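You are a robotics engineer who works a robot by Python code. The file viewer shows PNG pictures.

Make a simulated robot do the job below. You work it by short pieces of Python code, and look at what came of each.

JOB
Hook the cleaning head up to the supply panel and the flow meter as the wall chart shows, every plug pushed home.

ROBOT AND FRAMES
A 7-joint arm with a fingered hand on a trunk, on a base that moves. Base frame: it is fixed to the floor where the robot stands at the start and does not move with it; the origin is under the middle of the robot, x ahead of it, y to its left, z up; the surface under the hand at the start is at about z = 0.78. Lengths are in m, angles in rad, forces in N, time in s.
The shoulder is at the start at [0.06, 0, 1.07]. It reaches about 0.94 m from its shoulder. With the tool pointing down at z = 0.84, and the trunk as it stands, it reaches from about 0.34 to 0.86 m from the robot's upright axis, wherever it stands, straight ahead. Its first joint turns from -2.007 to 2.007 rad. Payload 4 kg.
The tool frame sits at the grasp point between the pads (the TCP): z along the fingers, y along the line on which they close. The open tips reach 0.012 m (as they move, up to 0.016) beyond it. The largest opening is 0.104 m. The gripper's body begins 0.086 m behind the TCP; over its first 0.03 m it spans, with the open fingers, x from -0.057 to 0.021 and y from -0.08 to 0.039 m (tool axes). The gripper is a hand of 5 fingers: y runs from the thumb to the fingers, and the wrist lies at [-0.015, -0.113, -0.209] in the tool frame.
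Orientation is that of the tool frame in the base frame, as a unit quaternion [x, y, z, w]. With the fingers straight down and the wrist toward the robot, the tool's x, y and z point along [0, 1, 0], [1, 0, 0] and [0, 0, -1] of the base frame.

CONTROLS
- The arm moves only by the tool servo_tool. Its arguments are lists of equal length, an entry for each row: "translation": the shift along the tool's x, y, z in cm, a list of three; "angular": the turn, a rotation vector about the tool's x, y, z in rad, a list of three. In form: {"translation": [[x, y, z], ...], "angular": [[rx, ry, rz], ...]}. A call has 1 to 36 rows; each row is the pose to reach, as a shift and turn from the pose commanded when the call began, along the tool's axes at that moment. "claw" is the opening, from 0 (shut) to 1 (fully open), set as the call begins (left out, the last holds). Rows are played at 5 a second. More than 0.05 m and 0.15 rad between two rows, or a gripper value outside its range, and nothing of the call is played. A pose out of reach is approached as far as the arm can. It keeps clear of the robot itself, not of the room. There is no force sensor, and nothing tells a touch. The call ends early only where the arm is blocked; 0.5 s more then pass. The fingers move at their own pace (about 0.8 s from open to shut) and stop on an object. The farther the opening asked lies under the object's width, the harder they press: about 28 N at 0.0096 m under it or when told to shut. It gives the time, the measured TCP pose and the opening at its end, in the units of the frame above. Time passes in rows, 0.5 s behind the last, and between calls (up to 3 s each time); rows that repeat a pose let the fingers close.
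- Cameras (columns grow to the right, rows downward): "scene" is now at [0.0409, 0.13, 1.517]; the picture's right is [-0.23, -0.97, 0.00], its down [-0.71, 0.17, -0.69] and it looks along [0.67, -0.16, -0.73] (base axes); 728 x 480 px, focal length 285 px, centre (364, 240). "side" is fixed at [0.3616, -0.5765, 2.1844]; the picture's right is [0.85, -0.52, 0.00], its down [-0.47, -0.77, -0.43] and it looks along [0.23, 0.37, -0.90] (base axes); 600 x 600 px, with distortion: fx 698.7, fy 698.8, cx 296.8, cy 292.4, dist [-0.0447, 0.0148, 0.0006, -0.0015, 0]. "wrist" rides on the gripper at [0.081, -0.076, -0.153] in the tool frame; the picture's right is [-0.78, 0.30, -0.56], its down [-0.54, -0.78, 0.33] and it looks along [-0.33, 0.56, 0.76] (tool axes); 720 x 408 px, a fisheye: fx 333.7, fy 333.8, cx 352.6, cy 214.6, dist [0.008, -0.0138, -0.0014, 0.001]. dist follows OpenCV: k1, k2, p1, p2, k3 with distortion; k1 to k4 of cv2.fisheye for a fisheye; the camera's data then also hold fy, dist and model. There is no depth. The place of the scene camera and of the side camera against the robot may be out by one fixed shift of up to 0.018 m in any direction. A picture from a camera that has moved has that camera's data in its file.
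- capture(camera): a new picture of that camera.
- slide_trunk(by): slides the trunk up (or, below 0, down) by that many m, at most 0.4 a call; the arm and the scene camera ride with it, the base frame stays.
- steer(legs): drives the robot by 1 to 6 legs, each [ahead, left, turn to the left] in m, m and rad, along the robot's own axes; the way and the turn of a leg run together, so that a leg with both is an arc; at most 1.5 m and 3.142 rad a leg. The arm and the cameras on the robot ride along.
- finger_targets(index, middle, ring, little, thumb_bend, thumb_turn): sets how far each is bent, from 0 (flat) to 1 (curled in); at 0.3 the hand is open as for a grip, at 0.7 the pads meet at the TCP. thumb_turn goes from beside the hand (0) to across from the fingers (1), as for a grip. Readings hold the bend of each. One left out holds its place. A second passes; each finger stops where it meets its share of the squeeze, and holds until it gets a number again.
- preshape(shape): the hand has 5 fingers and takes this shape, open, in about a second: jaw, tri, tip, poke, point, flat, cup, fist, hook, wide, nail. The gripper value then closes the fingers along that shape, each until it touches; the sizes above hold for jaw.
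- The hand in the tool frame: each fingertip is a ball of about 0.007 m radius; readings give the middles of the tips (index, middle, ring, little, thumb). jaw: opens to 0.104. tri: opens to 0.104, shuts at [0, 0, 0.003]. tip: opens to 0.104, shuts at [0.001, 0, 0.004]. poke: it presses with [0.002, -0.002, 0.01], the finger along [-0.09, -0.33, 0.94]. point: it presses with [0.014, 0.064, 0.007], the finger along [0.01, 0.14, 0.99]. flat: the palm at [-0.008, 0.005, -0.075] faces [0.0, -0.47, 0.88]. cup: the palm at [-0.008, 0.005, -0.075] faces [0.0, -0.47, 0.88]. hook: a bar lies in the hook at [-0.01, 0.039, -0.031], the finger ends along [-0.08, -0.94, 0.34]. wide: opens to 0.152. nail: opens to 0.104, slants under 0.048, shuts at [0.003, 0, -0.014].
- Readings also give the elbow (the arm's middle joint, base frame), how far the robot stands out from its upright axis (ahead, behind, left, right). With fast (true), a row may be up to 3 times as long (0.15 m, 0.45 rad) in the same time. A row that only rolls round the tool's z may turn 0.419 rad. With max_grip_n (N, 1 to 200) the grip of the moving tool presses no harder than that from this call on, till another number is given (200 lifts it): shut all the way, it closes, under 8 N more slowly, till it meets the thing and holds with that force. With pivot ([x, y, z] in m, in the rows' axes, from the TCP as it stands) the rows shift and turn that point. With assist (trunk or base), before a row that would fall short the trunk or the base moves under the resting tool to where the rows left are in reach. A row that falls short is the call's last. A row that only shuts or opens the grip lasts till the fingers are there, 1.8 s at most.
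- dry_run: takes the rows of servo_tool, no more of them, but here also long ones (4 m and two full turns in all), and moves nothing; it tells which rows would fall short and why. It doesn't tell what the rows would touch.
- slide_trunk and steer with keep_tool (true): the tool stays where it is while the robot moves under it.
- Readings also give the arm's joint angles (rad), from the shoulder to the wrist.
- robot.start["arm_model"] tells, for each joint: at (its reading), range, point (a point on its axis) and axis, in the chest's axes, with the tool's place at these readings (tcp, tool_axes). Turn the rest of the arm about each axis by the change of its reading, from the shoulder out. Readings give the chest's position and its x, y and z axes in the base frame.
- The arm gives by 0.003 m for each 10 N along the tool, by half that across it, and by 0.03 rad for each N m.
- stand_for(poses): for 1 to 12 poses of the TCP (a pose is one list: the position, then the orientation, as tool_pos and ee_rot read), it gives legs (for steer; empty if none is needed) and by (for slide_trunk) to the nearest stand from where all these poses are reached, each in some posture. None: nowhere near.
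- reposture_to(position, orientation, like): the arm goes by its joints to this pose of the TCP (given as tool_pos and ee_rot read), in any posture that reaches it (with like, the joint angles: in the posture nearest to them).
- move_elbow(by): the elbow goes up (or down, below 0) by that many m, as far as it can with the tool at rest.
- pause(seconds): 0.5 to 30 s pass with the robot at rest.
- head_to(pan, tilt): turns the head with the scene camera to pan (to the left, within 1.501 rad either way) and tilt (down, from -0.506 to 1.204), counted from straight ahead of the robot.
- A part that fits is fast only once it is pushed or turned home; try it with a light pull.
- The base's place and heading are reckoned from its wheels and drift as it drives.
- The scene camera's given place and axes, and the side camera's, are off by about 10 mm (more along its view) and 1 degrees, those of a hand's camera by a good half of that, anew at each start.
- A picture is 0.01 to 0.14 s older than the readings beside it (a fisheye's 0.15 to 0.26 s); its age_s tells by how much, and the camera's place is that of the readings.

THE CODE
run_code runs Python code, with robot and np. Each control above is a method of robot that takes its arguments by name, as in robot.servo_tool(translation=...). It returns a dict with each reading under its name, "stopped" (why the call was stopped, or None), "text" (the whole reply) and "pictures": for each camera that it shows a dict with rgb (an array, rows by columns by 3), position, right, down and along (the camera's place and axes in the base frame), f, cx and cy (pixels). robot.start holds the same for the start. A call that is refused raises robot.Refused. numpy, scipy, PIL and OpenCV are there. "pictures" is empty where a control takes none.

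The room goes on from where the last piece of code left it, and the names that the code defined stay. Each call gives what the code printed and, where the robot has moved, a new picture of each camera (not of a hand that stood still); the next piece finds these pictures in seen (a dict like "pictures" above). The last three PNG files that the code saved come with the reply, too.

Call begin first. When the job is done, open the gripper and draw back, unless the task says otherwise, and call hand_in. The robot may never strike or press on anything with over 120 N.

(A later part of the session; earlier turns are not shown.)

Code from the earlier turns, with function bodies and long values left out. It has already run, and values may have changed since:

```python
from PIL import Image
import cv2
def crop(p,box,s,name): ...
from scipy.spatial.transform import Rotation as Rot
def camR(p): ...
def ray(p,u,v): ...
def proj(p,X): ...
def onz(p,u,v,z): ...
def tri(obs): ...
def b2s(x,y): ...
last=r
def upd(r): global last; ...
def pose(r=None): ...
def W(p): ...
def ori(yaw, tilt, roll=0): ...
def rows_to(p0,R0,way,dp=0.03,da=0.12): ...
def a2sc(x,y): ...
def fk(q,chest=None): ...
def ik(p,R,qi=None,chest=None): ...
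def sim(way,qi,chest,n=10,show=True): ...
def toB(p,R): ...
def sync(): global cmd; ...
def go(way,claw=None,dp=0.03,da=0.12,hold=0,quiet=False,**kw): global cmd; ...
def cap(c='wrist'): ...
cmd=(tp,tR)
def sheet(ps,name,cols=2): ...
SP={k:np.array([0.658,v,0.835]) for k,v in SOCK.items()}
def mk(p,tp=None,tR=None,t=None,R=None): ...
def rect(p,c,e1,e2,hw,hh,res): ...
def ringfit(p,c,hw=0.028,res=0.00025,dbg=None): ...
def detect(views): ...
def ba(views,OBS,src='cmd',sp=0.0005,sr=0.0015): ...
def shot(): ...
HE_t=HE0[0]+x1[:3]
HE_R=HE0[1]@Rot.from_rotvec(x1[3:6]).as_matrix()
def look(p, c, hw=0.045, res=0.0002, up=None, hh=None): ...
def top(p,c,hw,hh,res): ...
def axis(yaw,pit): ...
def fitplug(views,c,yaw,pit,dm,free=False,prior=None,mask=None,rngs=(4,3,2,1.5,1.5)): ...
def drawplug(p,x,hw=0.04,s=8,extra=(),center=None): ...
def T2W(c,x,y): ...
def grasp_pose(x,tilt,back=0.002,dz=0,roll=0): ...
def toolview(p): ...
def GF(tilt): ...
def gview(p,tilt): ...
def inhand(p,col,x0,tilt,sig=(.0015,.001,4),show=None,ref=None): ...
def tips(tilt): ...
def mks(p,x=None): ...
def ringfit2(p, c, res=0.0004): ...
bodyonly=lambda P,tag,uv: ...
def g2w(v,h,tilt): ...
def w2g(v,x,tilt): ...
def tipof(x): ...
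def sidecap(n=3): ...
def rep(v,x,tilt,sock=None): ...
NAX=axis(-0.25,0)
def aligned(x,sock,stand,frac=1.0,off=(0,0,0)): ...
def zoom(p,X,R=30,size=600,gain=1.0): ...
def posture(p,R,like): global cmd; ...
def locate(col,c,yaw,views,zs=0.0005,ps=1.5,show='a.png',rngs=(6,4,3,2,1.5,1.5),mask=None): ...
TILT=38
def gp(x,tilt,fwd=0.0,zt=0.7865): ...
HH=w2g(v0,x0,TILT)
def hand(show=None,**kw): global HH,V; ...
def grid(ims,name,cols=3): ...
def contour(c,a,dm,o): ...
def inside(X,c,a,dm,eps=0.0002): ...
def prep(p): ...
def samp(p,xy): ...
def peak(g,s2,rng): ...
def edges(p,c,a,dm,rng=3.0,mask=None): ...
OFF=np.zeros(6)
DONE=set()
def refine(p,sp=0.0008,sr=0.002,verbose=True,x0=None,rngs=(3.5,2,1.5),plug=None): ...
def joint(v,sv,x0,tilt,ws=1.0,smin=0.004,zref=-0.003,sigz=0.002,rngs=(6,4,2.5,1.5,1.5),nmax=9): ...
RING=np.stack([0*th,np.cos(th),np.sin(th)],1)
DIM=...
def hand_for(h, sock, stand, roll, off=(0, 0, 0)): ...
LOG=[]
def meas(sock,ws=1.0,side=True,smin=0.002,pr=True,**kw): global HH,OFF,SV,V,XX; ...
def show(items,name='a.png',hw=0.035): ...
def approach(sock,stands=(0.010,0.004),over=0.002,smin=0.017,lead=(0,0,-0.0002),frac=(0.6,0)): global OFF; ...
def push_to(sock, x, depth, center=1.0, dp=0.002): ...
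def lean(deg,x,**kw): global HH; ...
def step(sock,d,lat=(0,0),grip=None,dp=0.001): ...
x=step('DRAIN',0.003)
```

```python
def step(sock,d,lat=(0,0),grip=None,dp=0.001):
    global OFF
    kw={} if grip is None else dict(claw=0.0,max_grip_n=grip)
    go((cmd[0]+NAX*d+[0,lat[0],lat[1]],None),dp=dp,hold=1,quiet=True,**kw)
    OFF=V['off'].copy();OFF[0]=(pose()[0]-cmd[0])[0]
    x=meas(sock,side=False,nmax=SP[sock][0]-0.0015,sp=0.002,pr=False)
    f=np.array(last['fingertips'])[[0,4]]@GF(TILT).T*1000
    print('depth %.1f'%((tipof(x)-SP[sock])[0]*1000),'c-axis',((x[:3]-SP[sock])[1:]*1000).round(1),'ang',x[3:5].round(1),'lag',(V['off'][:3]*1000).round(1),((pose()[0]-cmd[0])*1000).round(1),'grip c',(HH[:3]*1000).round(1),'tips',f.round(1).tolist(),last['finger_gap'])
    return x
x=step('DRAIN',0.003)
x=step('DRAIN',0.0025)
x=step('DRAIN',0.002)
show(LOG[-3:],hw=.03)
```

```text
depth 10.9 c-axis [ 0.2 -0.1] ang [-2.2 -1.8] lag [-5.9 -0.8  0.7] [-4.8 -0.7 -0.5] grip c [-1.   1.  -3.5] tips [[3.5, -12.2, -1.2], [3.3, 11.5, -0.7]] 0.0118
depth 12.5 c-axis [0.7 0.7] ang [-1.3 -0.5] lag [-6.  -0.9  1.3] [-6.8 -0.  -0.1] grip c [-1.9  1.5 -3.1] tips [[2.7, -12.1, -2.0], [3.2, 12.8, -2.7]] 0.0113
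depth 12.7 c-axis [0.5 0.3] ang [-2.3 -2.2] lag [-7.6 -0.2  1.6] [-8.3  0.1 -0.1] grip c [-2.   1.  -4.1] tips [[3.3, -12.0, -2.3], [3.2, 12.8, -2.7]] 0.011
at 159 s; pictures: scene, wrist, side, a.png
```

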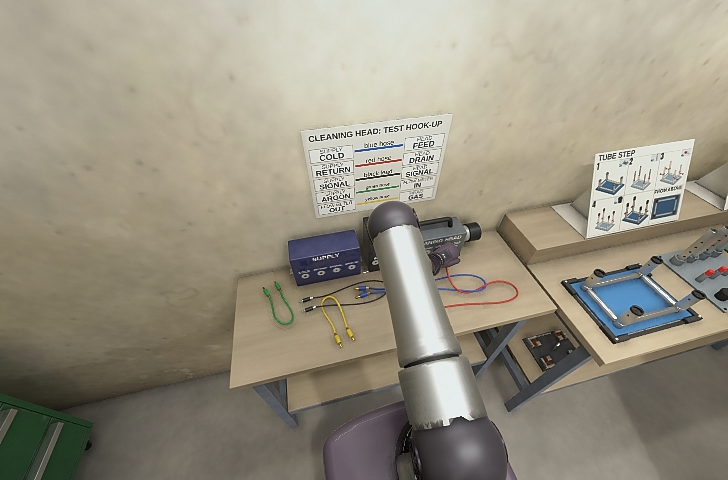

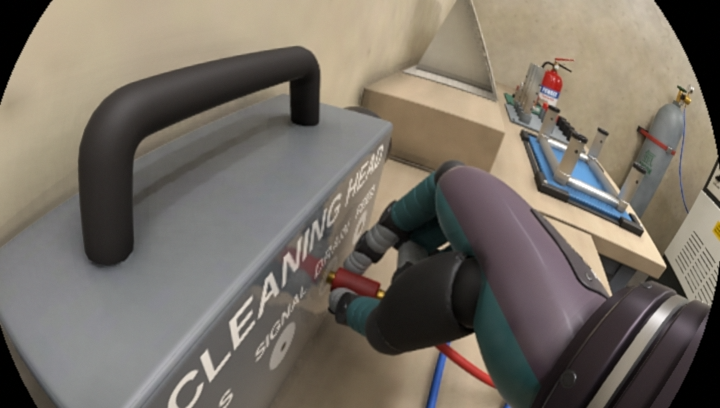

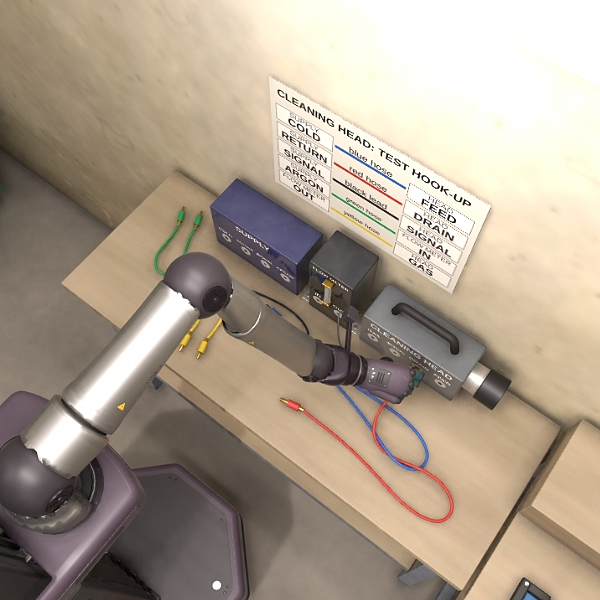

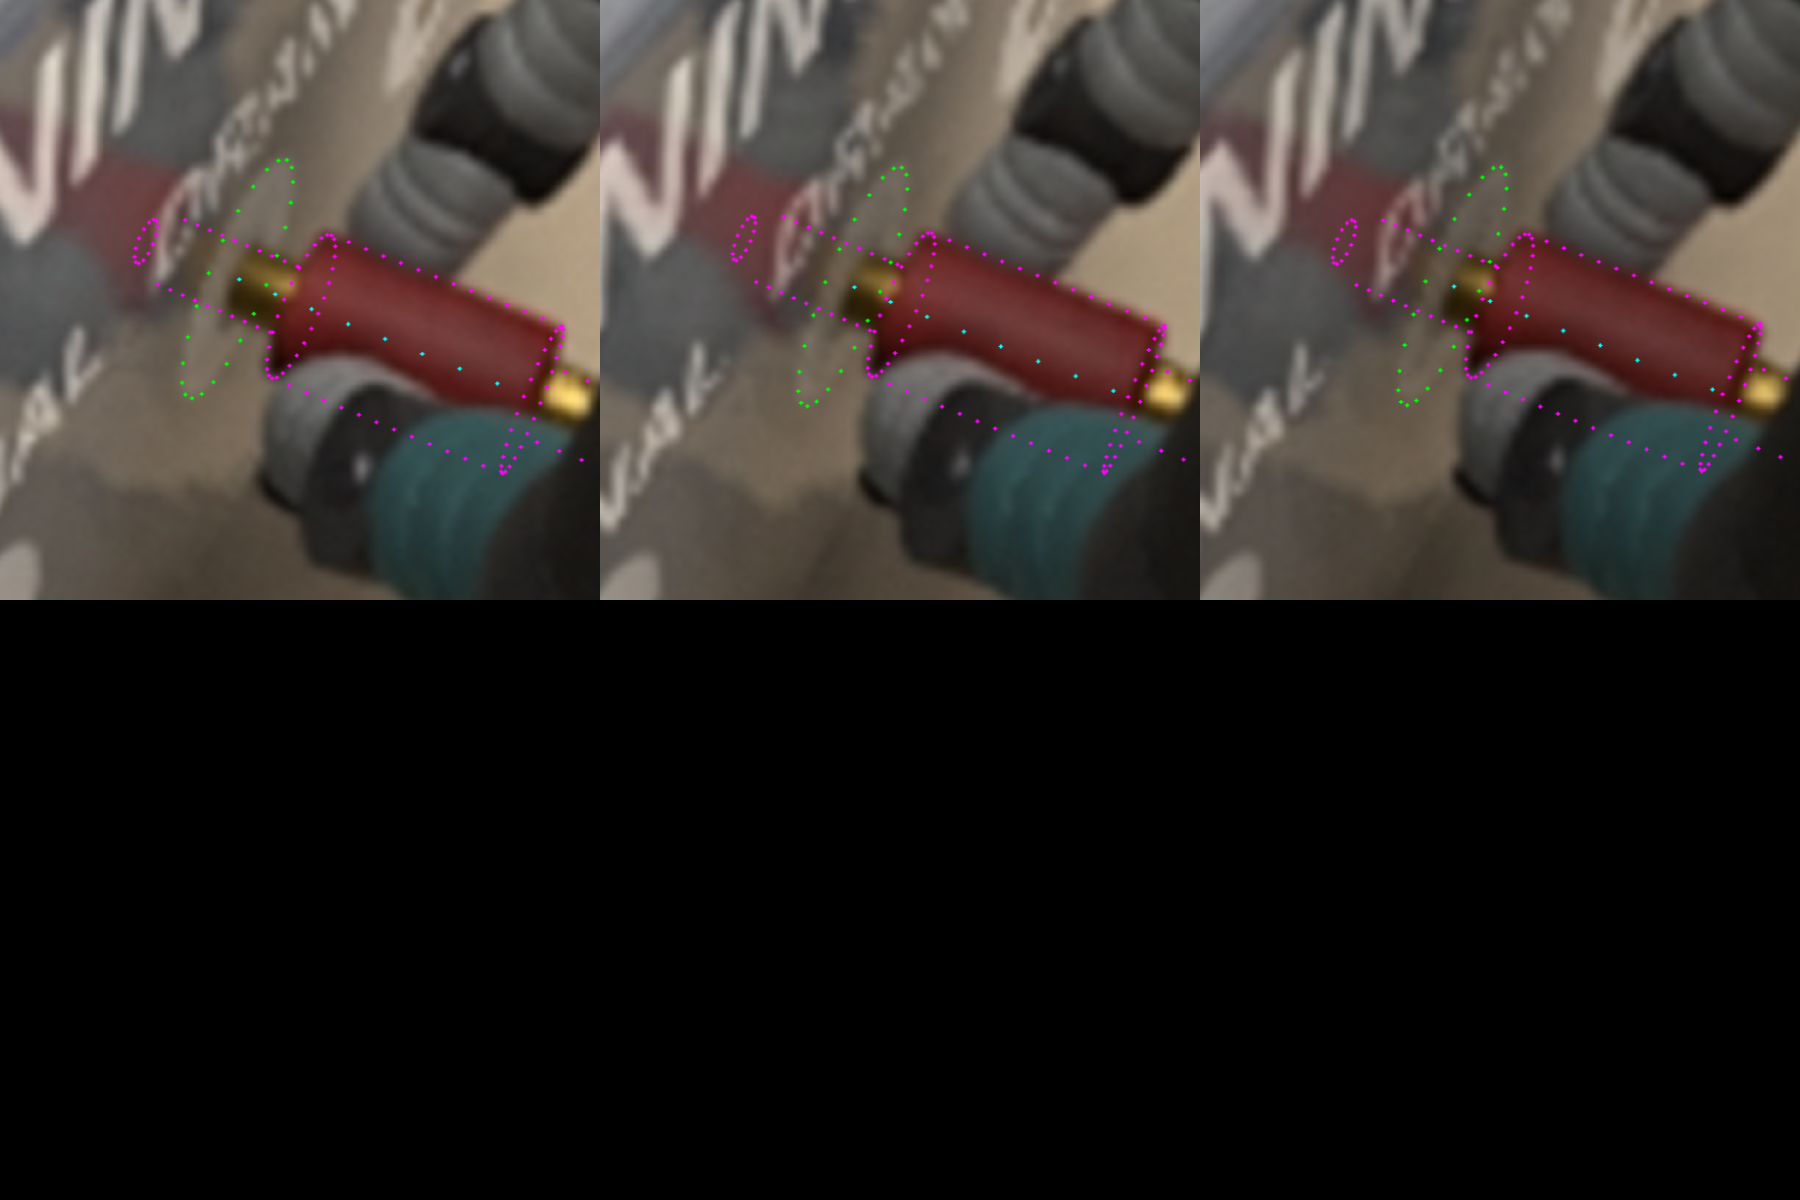

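```python
print(np.degrees(V['off'][3:]))
for i in range(2):
    x=step('DRAIN',0.002,grip=25)
    if (tipof(x)-SP['DRAIN'])[0]>0.016: break
show(LOG[-2:],hw=.03);print(np.degrees(V['off'][3:]))
```

```text
[ 0.1672  0.0917 -0.2251]
depth 12.9 c-axis [1.3 1.4] ang [ 0.3 -0.8] lag [-9.  -0.2  1.7] [-8.1 -1.4  0. ] grip c [-2.5  1.4 -3. ] tips [[2.6, -12.4, -2.0], [2.2, 11.9, -0.7]] 0.0115
depth 16.7 c-axis [1.5 1.5] ang [ 0.2 -0.4] lag [-6.9  0.   1.9] [-5.8 -0.2  0.2] grip c [-2.8  1.4 -3. ] tips [[2.6, -12.4, -2.0], [1.1, 11.4, -2.8]] 0.011
[ 0.168   0.1215 -0.2044]
at 161 s; pictures: scene, wrist, side, a.png
```

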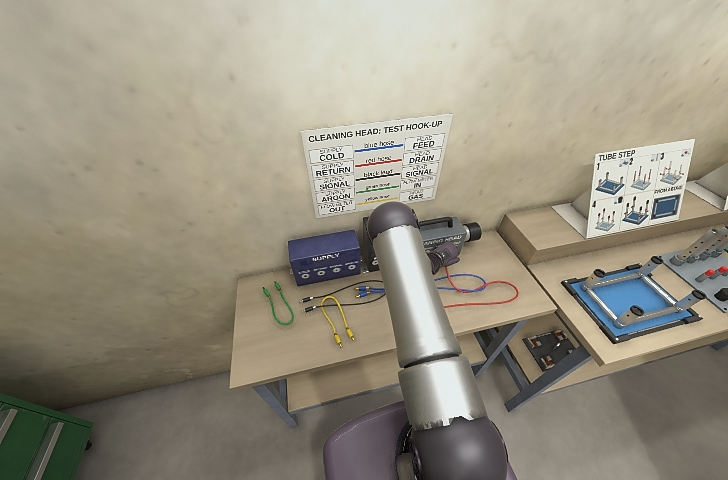

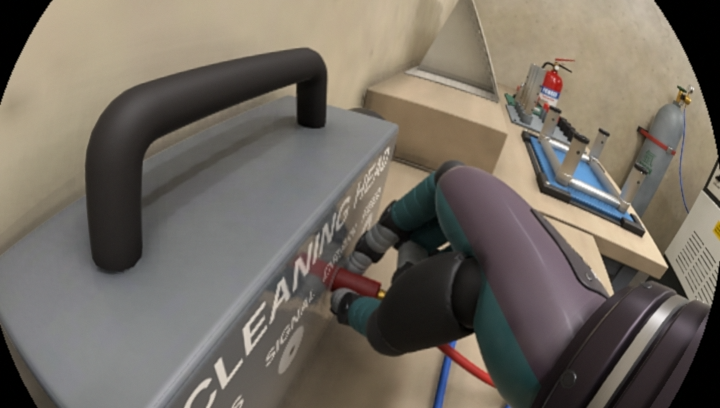

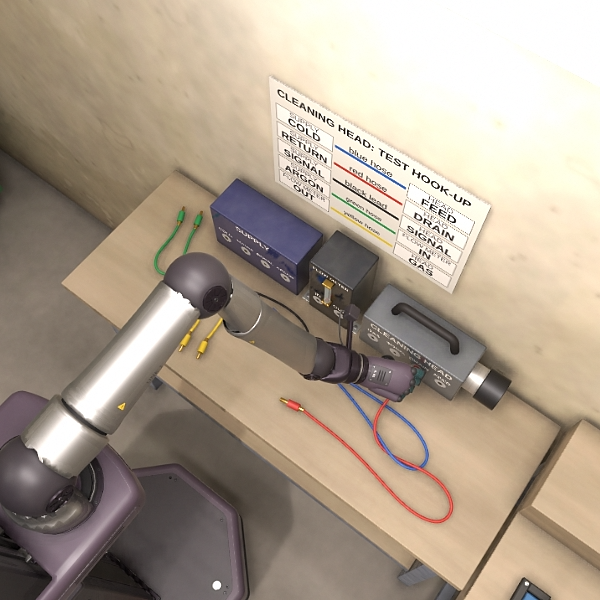

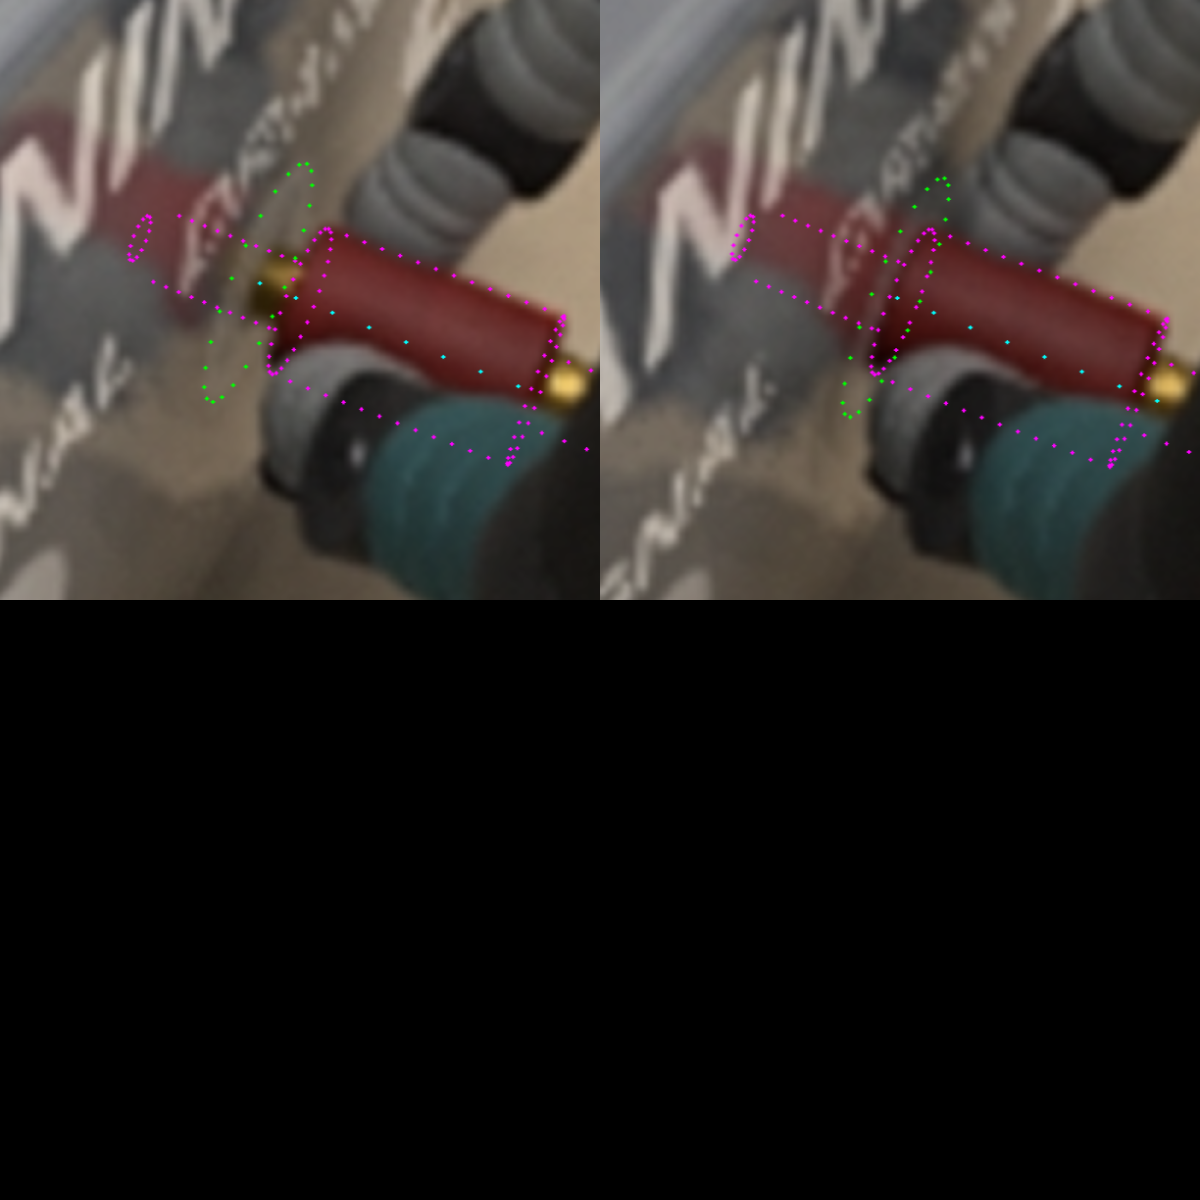

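```python
x=step('DRAIN',-0.006,grip=15,dp=0.002)
x=step('DRAIN',-0.003,dp=0.001)
go((cmd[0]+NAX*0.001,None),claw=0.27,hold=4)
go((cmd[0]+cmd[1]@[0,0,-0.035],None),dp=0.01)
OFF=np.zeros(6);DONE.add('DRAIN')
def seat(sock,col,v,name=None):
    dm=DIM[col];c=SP[sock]-NAX*dm[0]/2
    x,e,n=fitplug([v],c,-0.25,0,dm,prior=lambda z:np.r_[((z[:3]-SP[sock])[1:]-(z[0]-SP[sock][0])*NAX[1:])/.0002,(z[3]+.25)/.5,z[4]/.5]*.4,mask=lambda P,t,uv:np.isin(t,('bs','br')),rngs=(5,3,2,1.5))
    print(sock,'gap body-ring mm %.1f'%((SP[sock][0]-x[0]-dm[0]/2)*1000),x[3:5].round(1),round(e,2),n)
    return drawplug(v,x,hw=.04,extra=[(SP[sock]+RING*0.013,(0,255,0))])
v=refine(shot());im=seat('DRAIN','red',v)
Image.fromarray(np.hstack([im,zoom(sidecap(),SP['DRAIN'],22)])).save('a.png')
```

```text
depth 17.1 c-axis [0.8 1.3] ang [-1.  -1.6] lag [-2.6 -0.4  1.7] [-0.9 -0.6  1.1] grip c [-0.7  1.  -3. ] tips [[2.9, -11.9, -2.8], [2.5, 11.2, -1.0]] 0.0113
depth 16.7 c-axis [1. 1.] ang [-0.9 -1.4] lag [ 0.4 -0.4  1.4] [ 0.2 -0.5  1.6] grip c [-1.   1.2 -3. ] tips [[2.9, -11.9, -2.8], [3.5, 13.1, -1.1]] 0.0123
at [ 0.6421 -0.5754  0.8383] err mm [-0.5 -0.2 -0.2] deg [-0.24  0.22 -0.08] gap 0.0299 q [0.059, 1.367, -0.398, 1.443, 0.923, -0.623, 0.548]
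at [ 0.6234 -0.5669  0.8658] err mm [ 0.3 -0.1 -0.5] deg [-0.27  0.09 -0.04] gap 0.0299 q [0.04, 1.272, -0.398, 1.571, 0.871, -0.646, 0.588]
refine ['HSIG', 'DRAIN', 'FEED'] [-0.5 -1.   0.6  0.   0.   0. ] med 0.14
DRAIN gap body-ring mm 0.5 [-0.4  0.1] 0.15 36
at 167 s; pictures: scene, wrist, side, a.png
```

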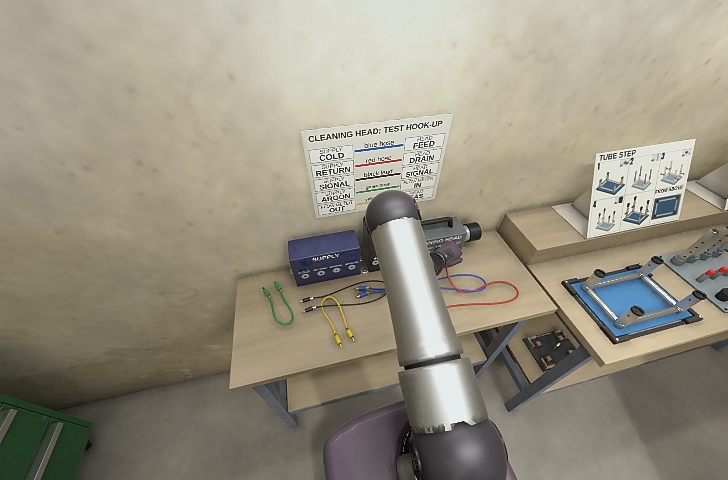

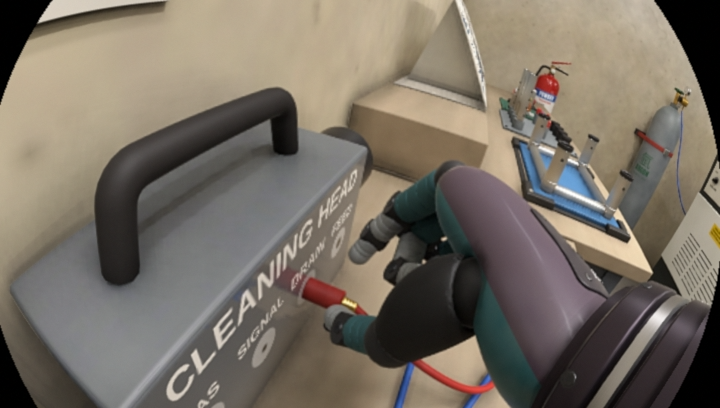

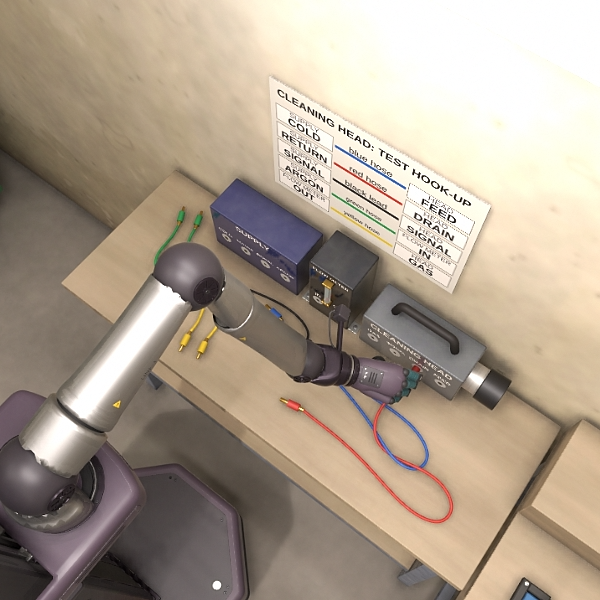

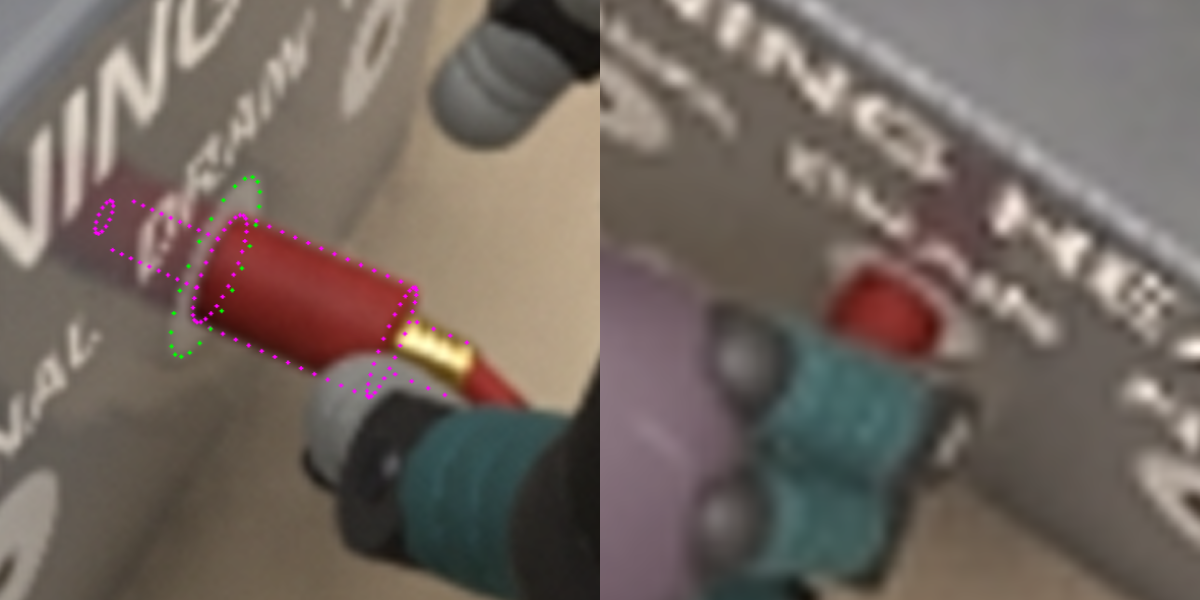

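```python
go([(cmd[0]+[-.04,0,.04],cmd[1]),((.5,-.55,.95),ori(20,45,-10))],dp=0.03)
posture((.50,-.66,.98),ori(70,35),[0.9,1.0,0,1.7,-1.4,-0.8,1.4])
def survey(name='a.png'):
    global SVY
    SVY=sidecap();im=top(SVY,(.52,-.38,.786),.52,.2,.0006)
    for l in np.arange(0.1,-0.9,-0.1):
        u=int((-.38+.52-l)/.0006);cv2.line(im,(u,0),(u,12),(255,255,255),1);cv2.putText(im,'%.1f'%l,(u-14,28),0,.5,(255,255,255),1)
    for n in (.7,.6,.5,.4):
        w=int((.72-n)/.0006);cv2.line(im,(0,w),(12,w),(0,0,0),1);cv2.putText(im,'%.1f'%n,(14,w+5),0,.5,(0,0,0),1)
    Image.fromarray(im).save(name)
def px2w(u,w): return np.array([.72-w*.0006,.14-u*.0006])
survey()
```

```text
at [ 0.5003 -0.551   0.9496] err mm [ 0.3 -1.  -0.4] deg [-0.23  0.14 -0.1 ] gap 0.0299 q [0.464, 0.913, -0.276, 2.096, -0.222, -0.99, 1.168]
posture [ 1.    1.02 -0.05  1.26 -2.   -1.    1.94] [1.03, 1.016, -0.002, 1.271, -2.04, -0.972, 1.951] None [0.0002 0.0009 0.0009]
at 172 s; pictures: scene, wrist, side, a.png
```

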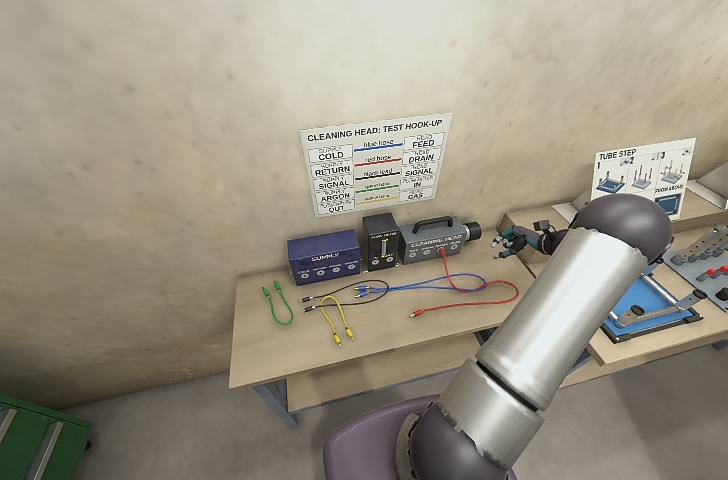

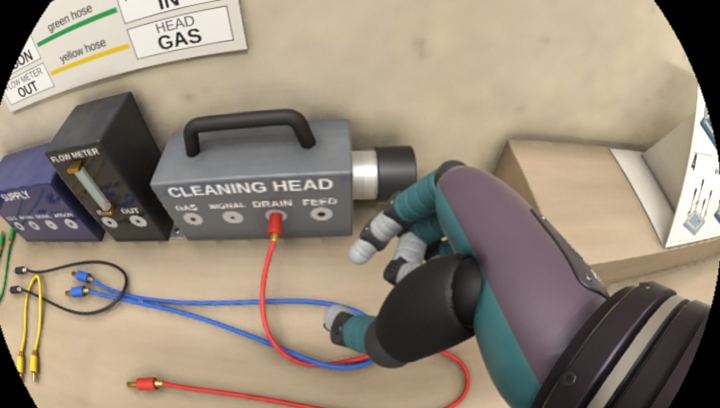

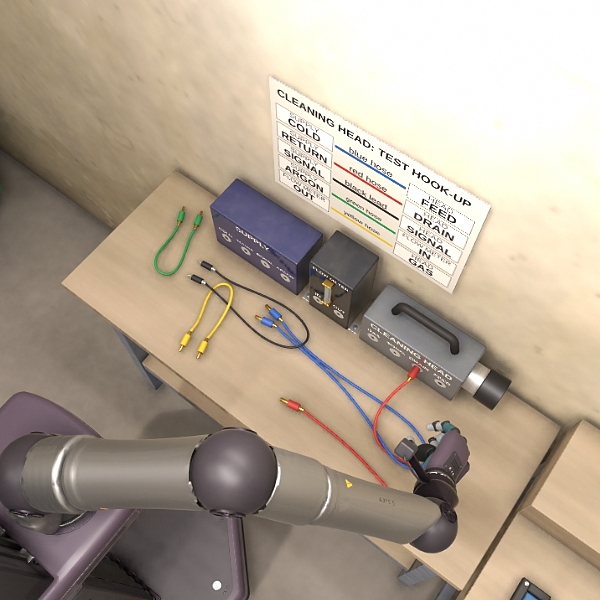

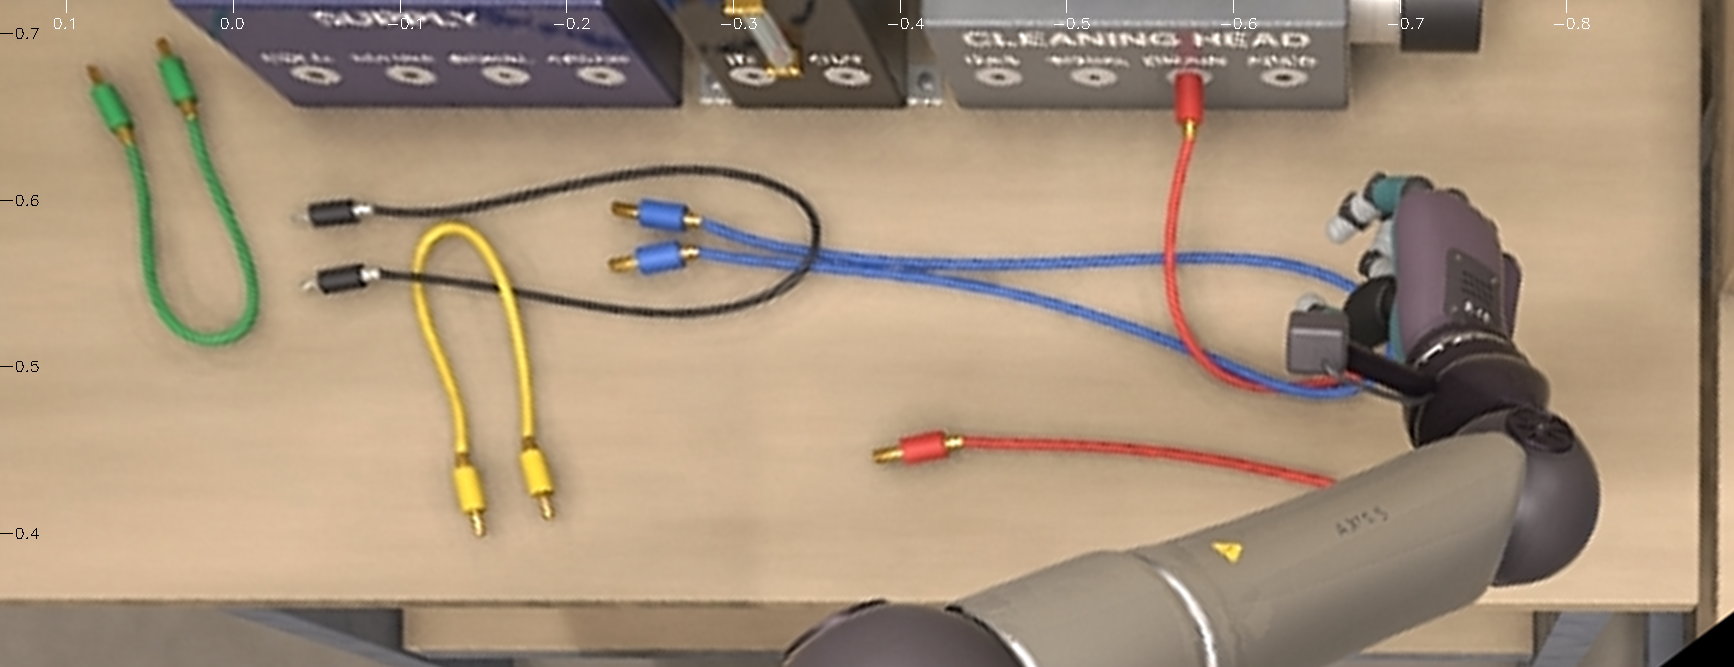

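```python
BOXES=[((.656,-.270,.78),(.752,-.036,.927)),((.655,-.403,.78),(.752,-.299,.977)),((.654,-.668,.78),(.752,-.433,.908)),((.690,-.625,.90),(.712,-.475,.958)),((.633,-.366,.852),(.656,-.338,.948)),((.752,-1.2,.7),(.9,.5,2.))]
# spheres in the tool frame: camera housing, hand, thumb, wrist
SPH=[(HE_t-HE_R[:,2]*0.015,0.026),((0.0,-.04,-.05),.018),((0,-.04,-.1),.024),((0,.03,-.06),.016),((-.015,0,-.1),.038),((-.015,-.113,-.209),.055),((0,.028,-.028),.011),((0,-.021,-.017),.011)]
def clear(p,R):
    out=[]
    for c,r in SPH:
        X=p+R@np.array(c);d=min(np.linalg.norm(np.maximum(np.maximum(np.array(a)-X,X-np.array(b)),0)) for a,b in BOXES)
        out.append(min(d,X[2]-.78)-r)
    return (np.array(out)*1000).round(0)
for k in ('HSIG','GAS','OUT','IN','ARGON','FEED'):
    for t,ro in ((28,-15),(35,-15),(35,0)):
        print(k,t,ro,clear(SP[k]-NAX*.0145+[0,0,.003],ori(0,t,ro)))
TILT=40
def hover(col,c,yaw,like,tilt=None,h=0.06,claw=0.25,repost=True):
    global TILT,OFF,VH
    if tilt: TILT=tilt
    OFF=np.zeros(6)
    p,R=gp(np.r_[c[0],c[1],0,yaw],TILT);a=axis(yaw,0);side=np.array([-a[1],a[0],0])
    ph=p-a*0.025+[0,0,h]
    print('clear',clear(ph,R),clear(p,R))
    if repost: posture(ph+[0,0,.05],R,like)
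    go((ph,R),claw=claw,max_grip_n=200,dp=0.025,hold=1)
    VH=refine(shot())
    x=locate(col,c,yaw,[VH,SVY],zs=.001,ps=3,rngs=(5,3,2,1.5,1.5))
    return x
x=hover('black',px2w(333,213),98,[-0.06,1.3,0,1.5,-0.9,-0.7,1.2])
```

```text
HSIG 28 -15 [ 3. 20. 37. 26. 37. 55. 16. 11.]
HSIG 35 -15 [20. 25. 48. 33. 46. 72. 19. 13.]
HSIG 35 0 [47. 25. 49. 33. 46. 88. 19. 13.]
GAS 28 -15 [ 3. 23. 32. 26. 37. 58. 16. 11.]
GAS 35 -15 [19. 27. 41. 32. 46. 74. 19. 13.]
GAS 35 0 [38. 25. 49. 32. 46. 81. 19. 13.]
OUT 28 -15 [31.  0. 21. 19. 15. 83. 17. -7.]
OUT 35 -15 [41.  5. 29. 24. 24. 98. 20. -5.]
OUT 35 0 [38.  3. 26. 33. 26. 97. 20. -9.]
IN 28 -15 [49. 21. 38.  5. 25. 83. -6. 11.]
IN 35 -15 [56. 26. 49. 11. 32. 98. -3. 13.]
IN 35 0 [ 60.  27.  49.  11.  25. 110.  -3.  13.]
ARGON 28 -15 [49. 20. 38. 27. 37. 82. 17. 12.]
ARGON 35 -15 [56. 26. 48. 33. 47. 97. 20. 14.]
ARGON 35 0 [ 81.  26.  48.  33.  47. 110.  20.  14.]
FEED 28 -15 [41. 20. 38. 27. 37. 90. 17. 11.]
FEED 35 -15 [ 59.  25.  48.  33.  46. 103.  19.  13.]
FEED 35 0 [ 76.  25.  49.  33.  46. 119.  19.  13.]
clear [148.  77.  66.   8.  11. 106.  18.  68.] [122.  29.  62.  12.  14. 100.  20.  11.]
posture [-0.04  1.03 -0.    1.68 -1.17 -0.67  1.45] [0.524, 1.004, -0.021, 1.478, -1.602, -0.784, 1.705] the arm was blocked; the commanded pose is now the measured one [ 0.0448 -0.3229  0.053 ]
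at [ 0.6413 -0.4125  0.903 ] err mm [  44.8 -325.8   53.8] deg [ -2.04  -4.54 -16.5 ] gap 0.0231 q [0.538, 1.131, -0.007, 1.412, -1.555, -0.789, 1.616]
refine [] [0. 0. 0. 0. 0. 0.] med 0
plug [ 0.6005 -0.049   0.7607 93.8756 -0.0322] res 0.15 101
at 177 s; pictures: scene, wrist, side, a.png
```

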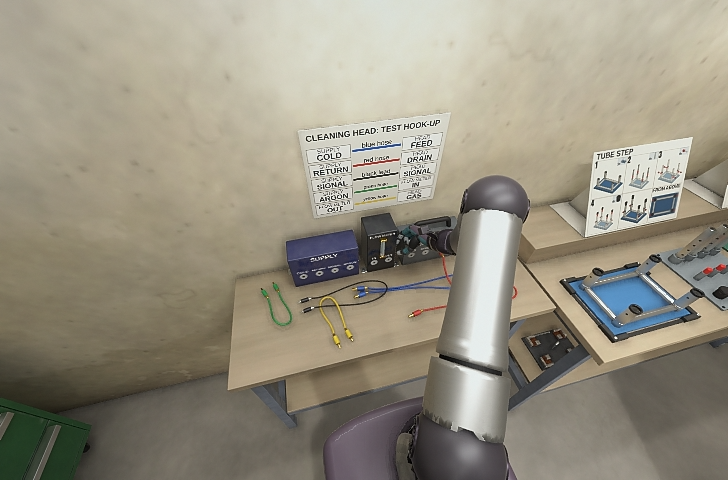

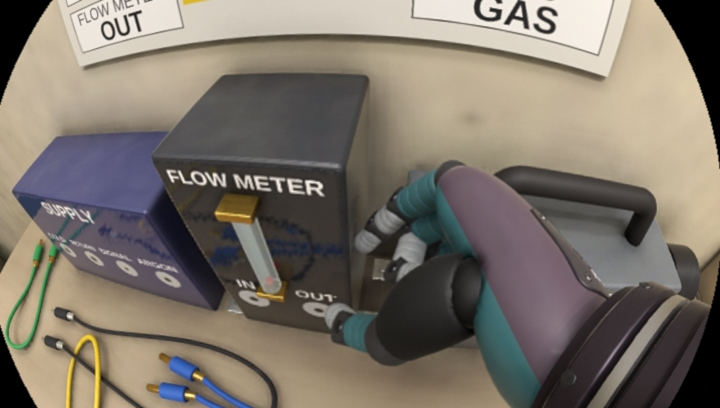

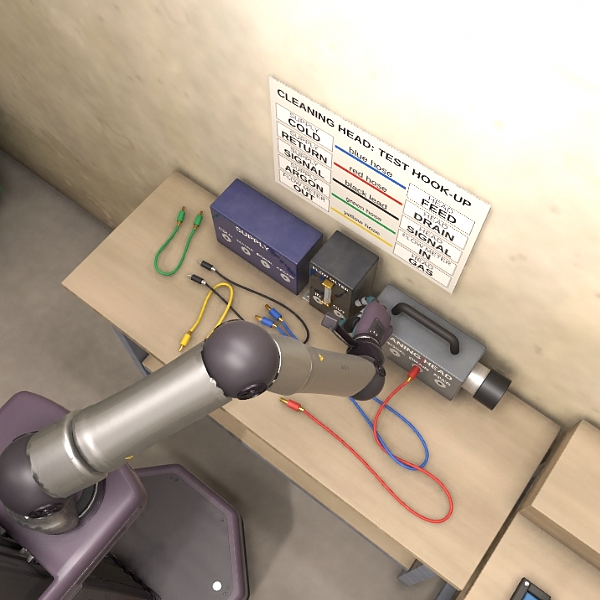

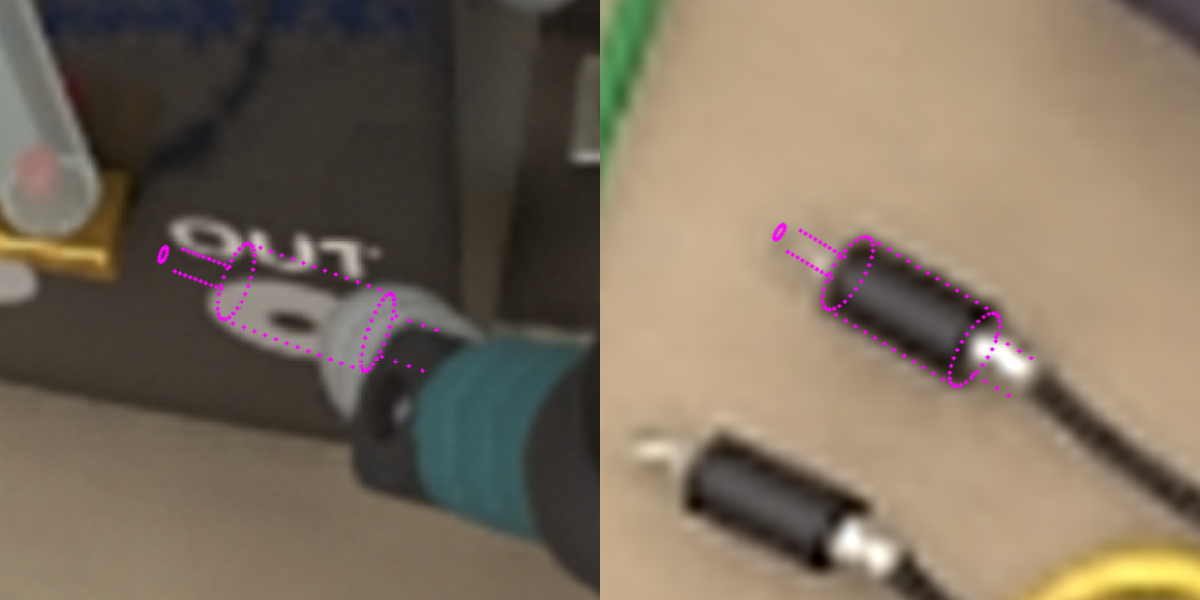

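```python
sync();print(clear(*cmd))
class Stop(Exception): pass
_go=go
def go(*a,**k):
    r=_go(*a,**k)
    if r['stopped']: raise Stop(r['stopped'])
    return r
def posture(p,R,like):
    global cmd
    p=np.array(p,float);q,e=ik(p,R,like);qa=np.array(last['joint angles'])
    m=min(clear(*fk(qa+(q-qa)*s)[:2]).min() for s in np.linspace(0,1,21))
    print('path clearance',m)
    if m<40: raise Stop('path too near')
    a,b=toB(p,R)
    r=upd(robot.reposture_to(position=a,orientation=b,like=q.tolist()))
    if r['stopped']: sync();raise Stop(r['stopped'])
    cmd=(p,R);print('posture',q.round(2),r['joint angles'],pose()[0]-p)
go([(cmd[0]+[-.03,0,.004],cmd[1]),(cmd[0]+[-.11,0,.02],cmd[1])],dp=0.01)
v=shot();OFF=np.zeros(6);v=refine(v)
survey()
q=SVY;print([((ringfit2(q,SP[k])[0]-SP[k])*1000).round(1)[1:] for k in ('COLD','ARGON','OUT','GAS','FEED')])
```

```text
[128.  44.  62.  20.  23. 152.   8.  22.]
at [ 0.5353 -0.4085  0.922 ] err mm [-1.5 -1.1 -0.6] deg [0.2  0.21 0.26] gap 0.0271 q [0.654, 0.962, -0.026, 1.772, -1.491, -0.881, 1.361]
refine ['RETURN', 'SSIG', 'ARGON', 'IN', 'OUT'] [-2.2 -1.9 -0.   0.9  0.6  2.6] med 0.14
[array([ 0.7, -1.4]), array([ 0.5, -0.7]), array([-0. , -0.2]), array([ 0. , -0.2]), array([-0.1,  0.1])]
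at 181 s; pictures: scene, wrist, side, a.png
```

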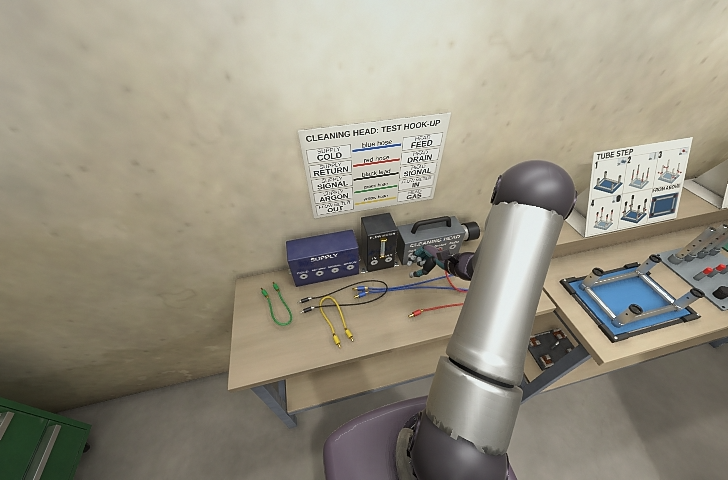

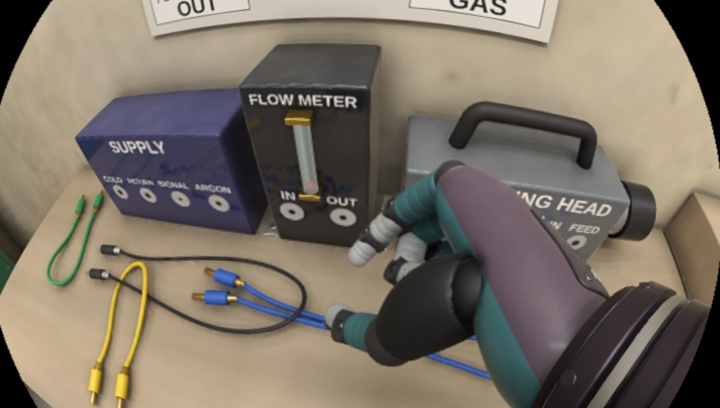

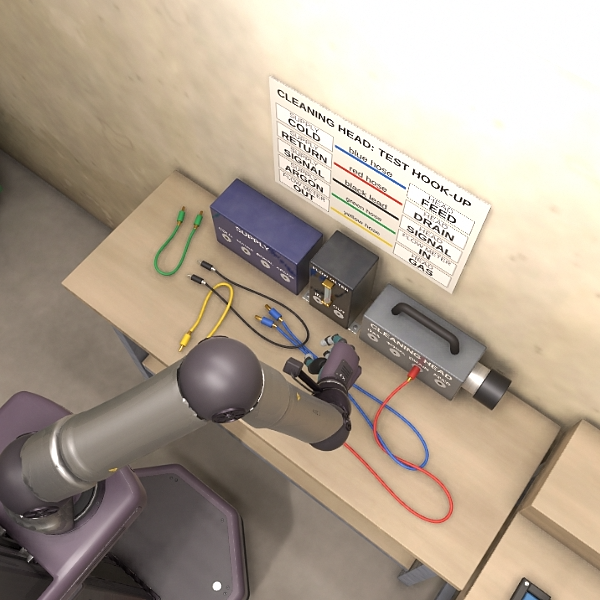

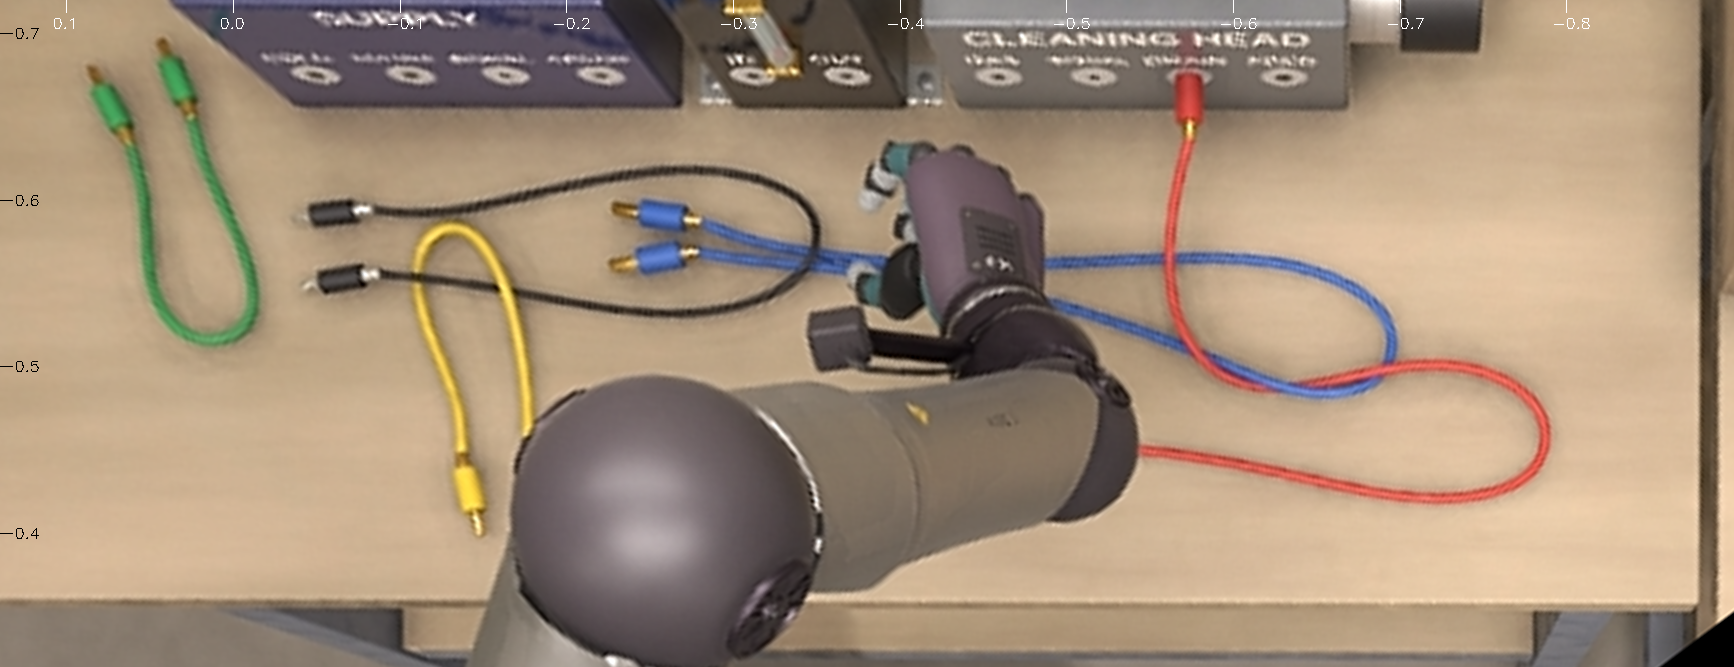

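```python
print(last['robot x, y, heading'],last['chest position'])
cmd=(cmd[0]+[-.0016,-.0013,-.0003],Rot.from_rotvec([.002,.002,.003]).as_matrix()@cmd[1])
def safe(way,lim=8,**k):
    if isinstance(way,tuple): way=[way]
    way=[(np.array(p,float),cmd[1] if R is None else R) for p,R in way]
    T,A=rows_to(cmd[0],cmd[1],way,0.01,0.05)
    C=np.array([clear(cmd[0]+cmd[1]@np.array(t)/100,cmd[1]@Rot.from_rotvec(a).as_matrix()) for t,a in zip(T,A)])
    if C.min()<lim: raise Stop('too near %s'%C.min(0))
    return go(way,**k)
def hover(col,c,yaw,tilt=None,h=0.06,claw=0.25,via=()):
    global TILT,OFF,VH
    if tilt: TILT=tilt
    OFF=np.zeros(6)
    p,R=gp(np.r_[c[0],c[1],0,yaw],TILT);a=axis(yaw,0)
    ph=p-a*0.025+[0,0,h]
    print('clear',clear(ph,R),clear(p,R))
    safe(list(via)+[(ph+[0,0,.03],R),(ph,R)],lim=5,claw=claw,max_grip_n=200,dp=0.03,hold=1)
    VH=refine(shot(),sp=0.0015);OFF=VH['off'].copy()
    x=locate(col,c,yaw,[VH,SVY],zs=.001,ps=3,rngs=(5,3,2,1.5,1.5),mask=lambda P,t,uv:np.isin(t,('bs','bf','br')) if col=='black' else t!='fs')
    return x
x=hover('black',px2w(333,213),98,via=[((.54,-.2,.92),ori(95,40))])
```

```text
[0.0936, -0.2467, 0.366] [0.0952, -0.2445, 1.1907]
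clear [148.  77.  66.   8.  11. 106.  18.  68.] [122.  29.  62.  12.  14. 100.  20.  11.]
at [ 0.5975 -0.0884  0.8499] err mm [ 1.  -1.7  0.7] deg [0.01 0.13 0.02] gap 0.0271 q [0.141, 1.183, 0.23, 1.618, -1.161, -0.552, 1.232]
refine ['COLD'] [ 0.1 -0.2 -0.  -0.  -0.  -0. ] med 0.17
plug [ 0.5918 -0.0614  0.7874 96.0941 -0.6886] res 0.12 73
at 186 s; pictures: scene, wrist, side, a.png
```

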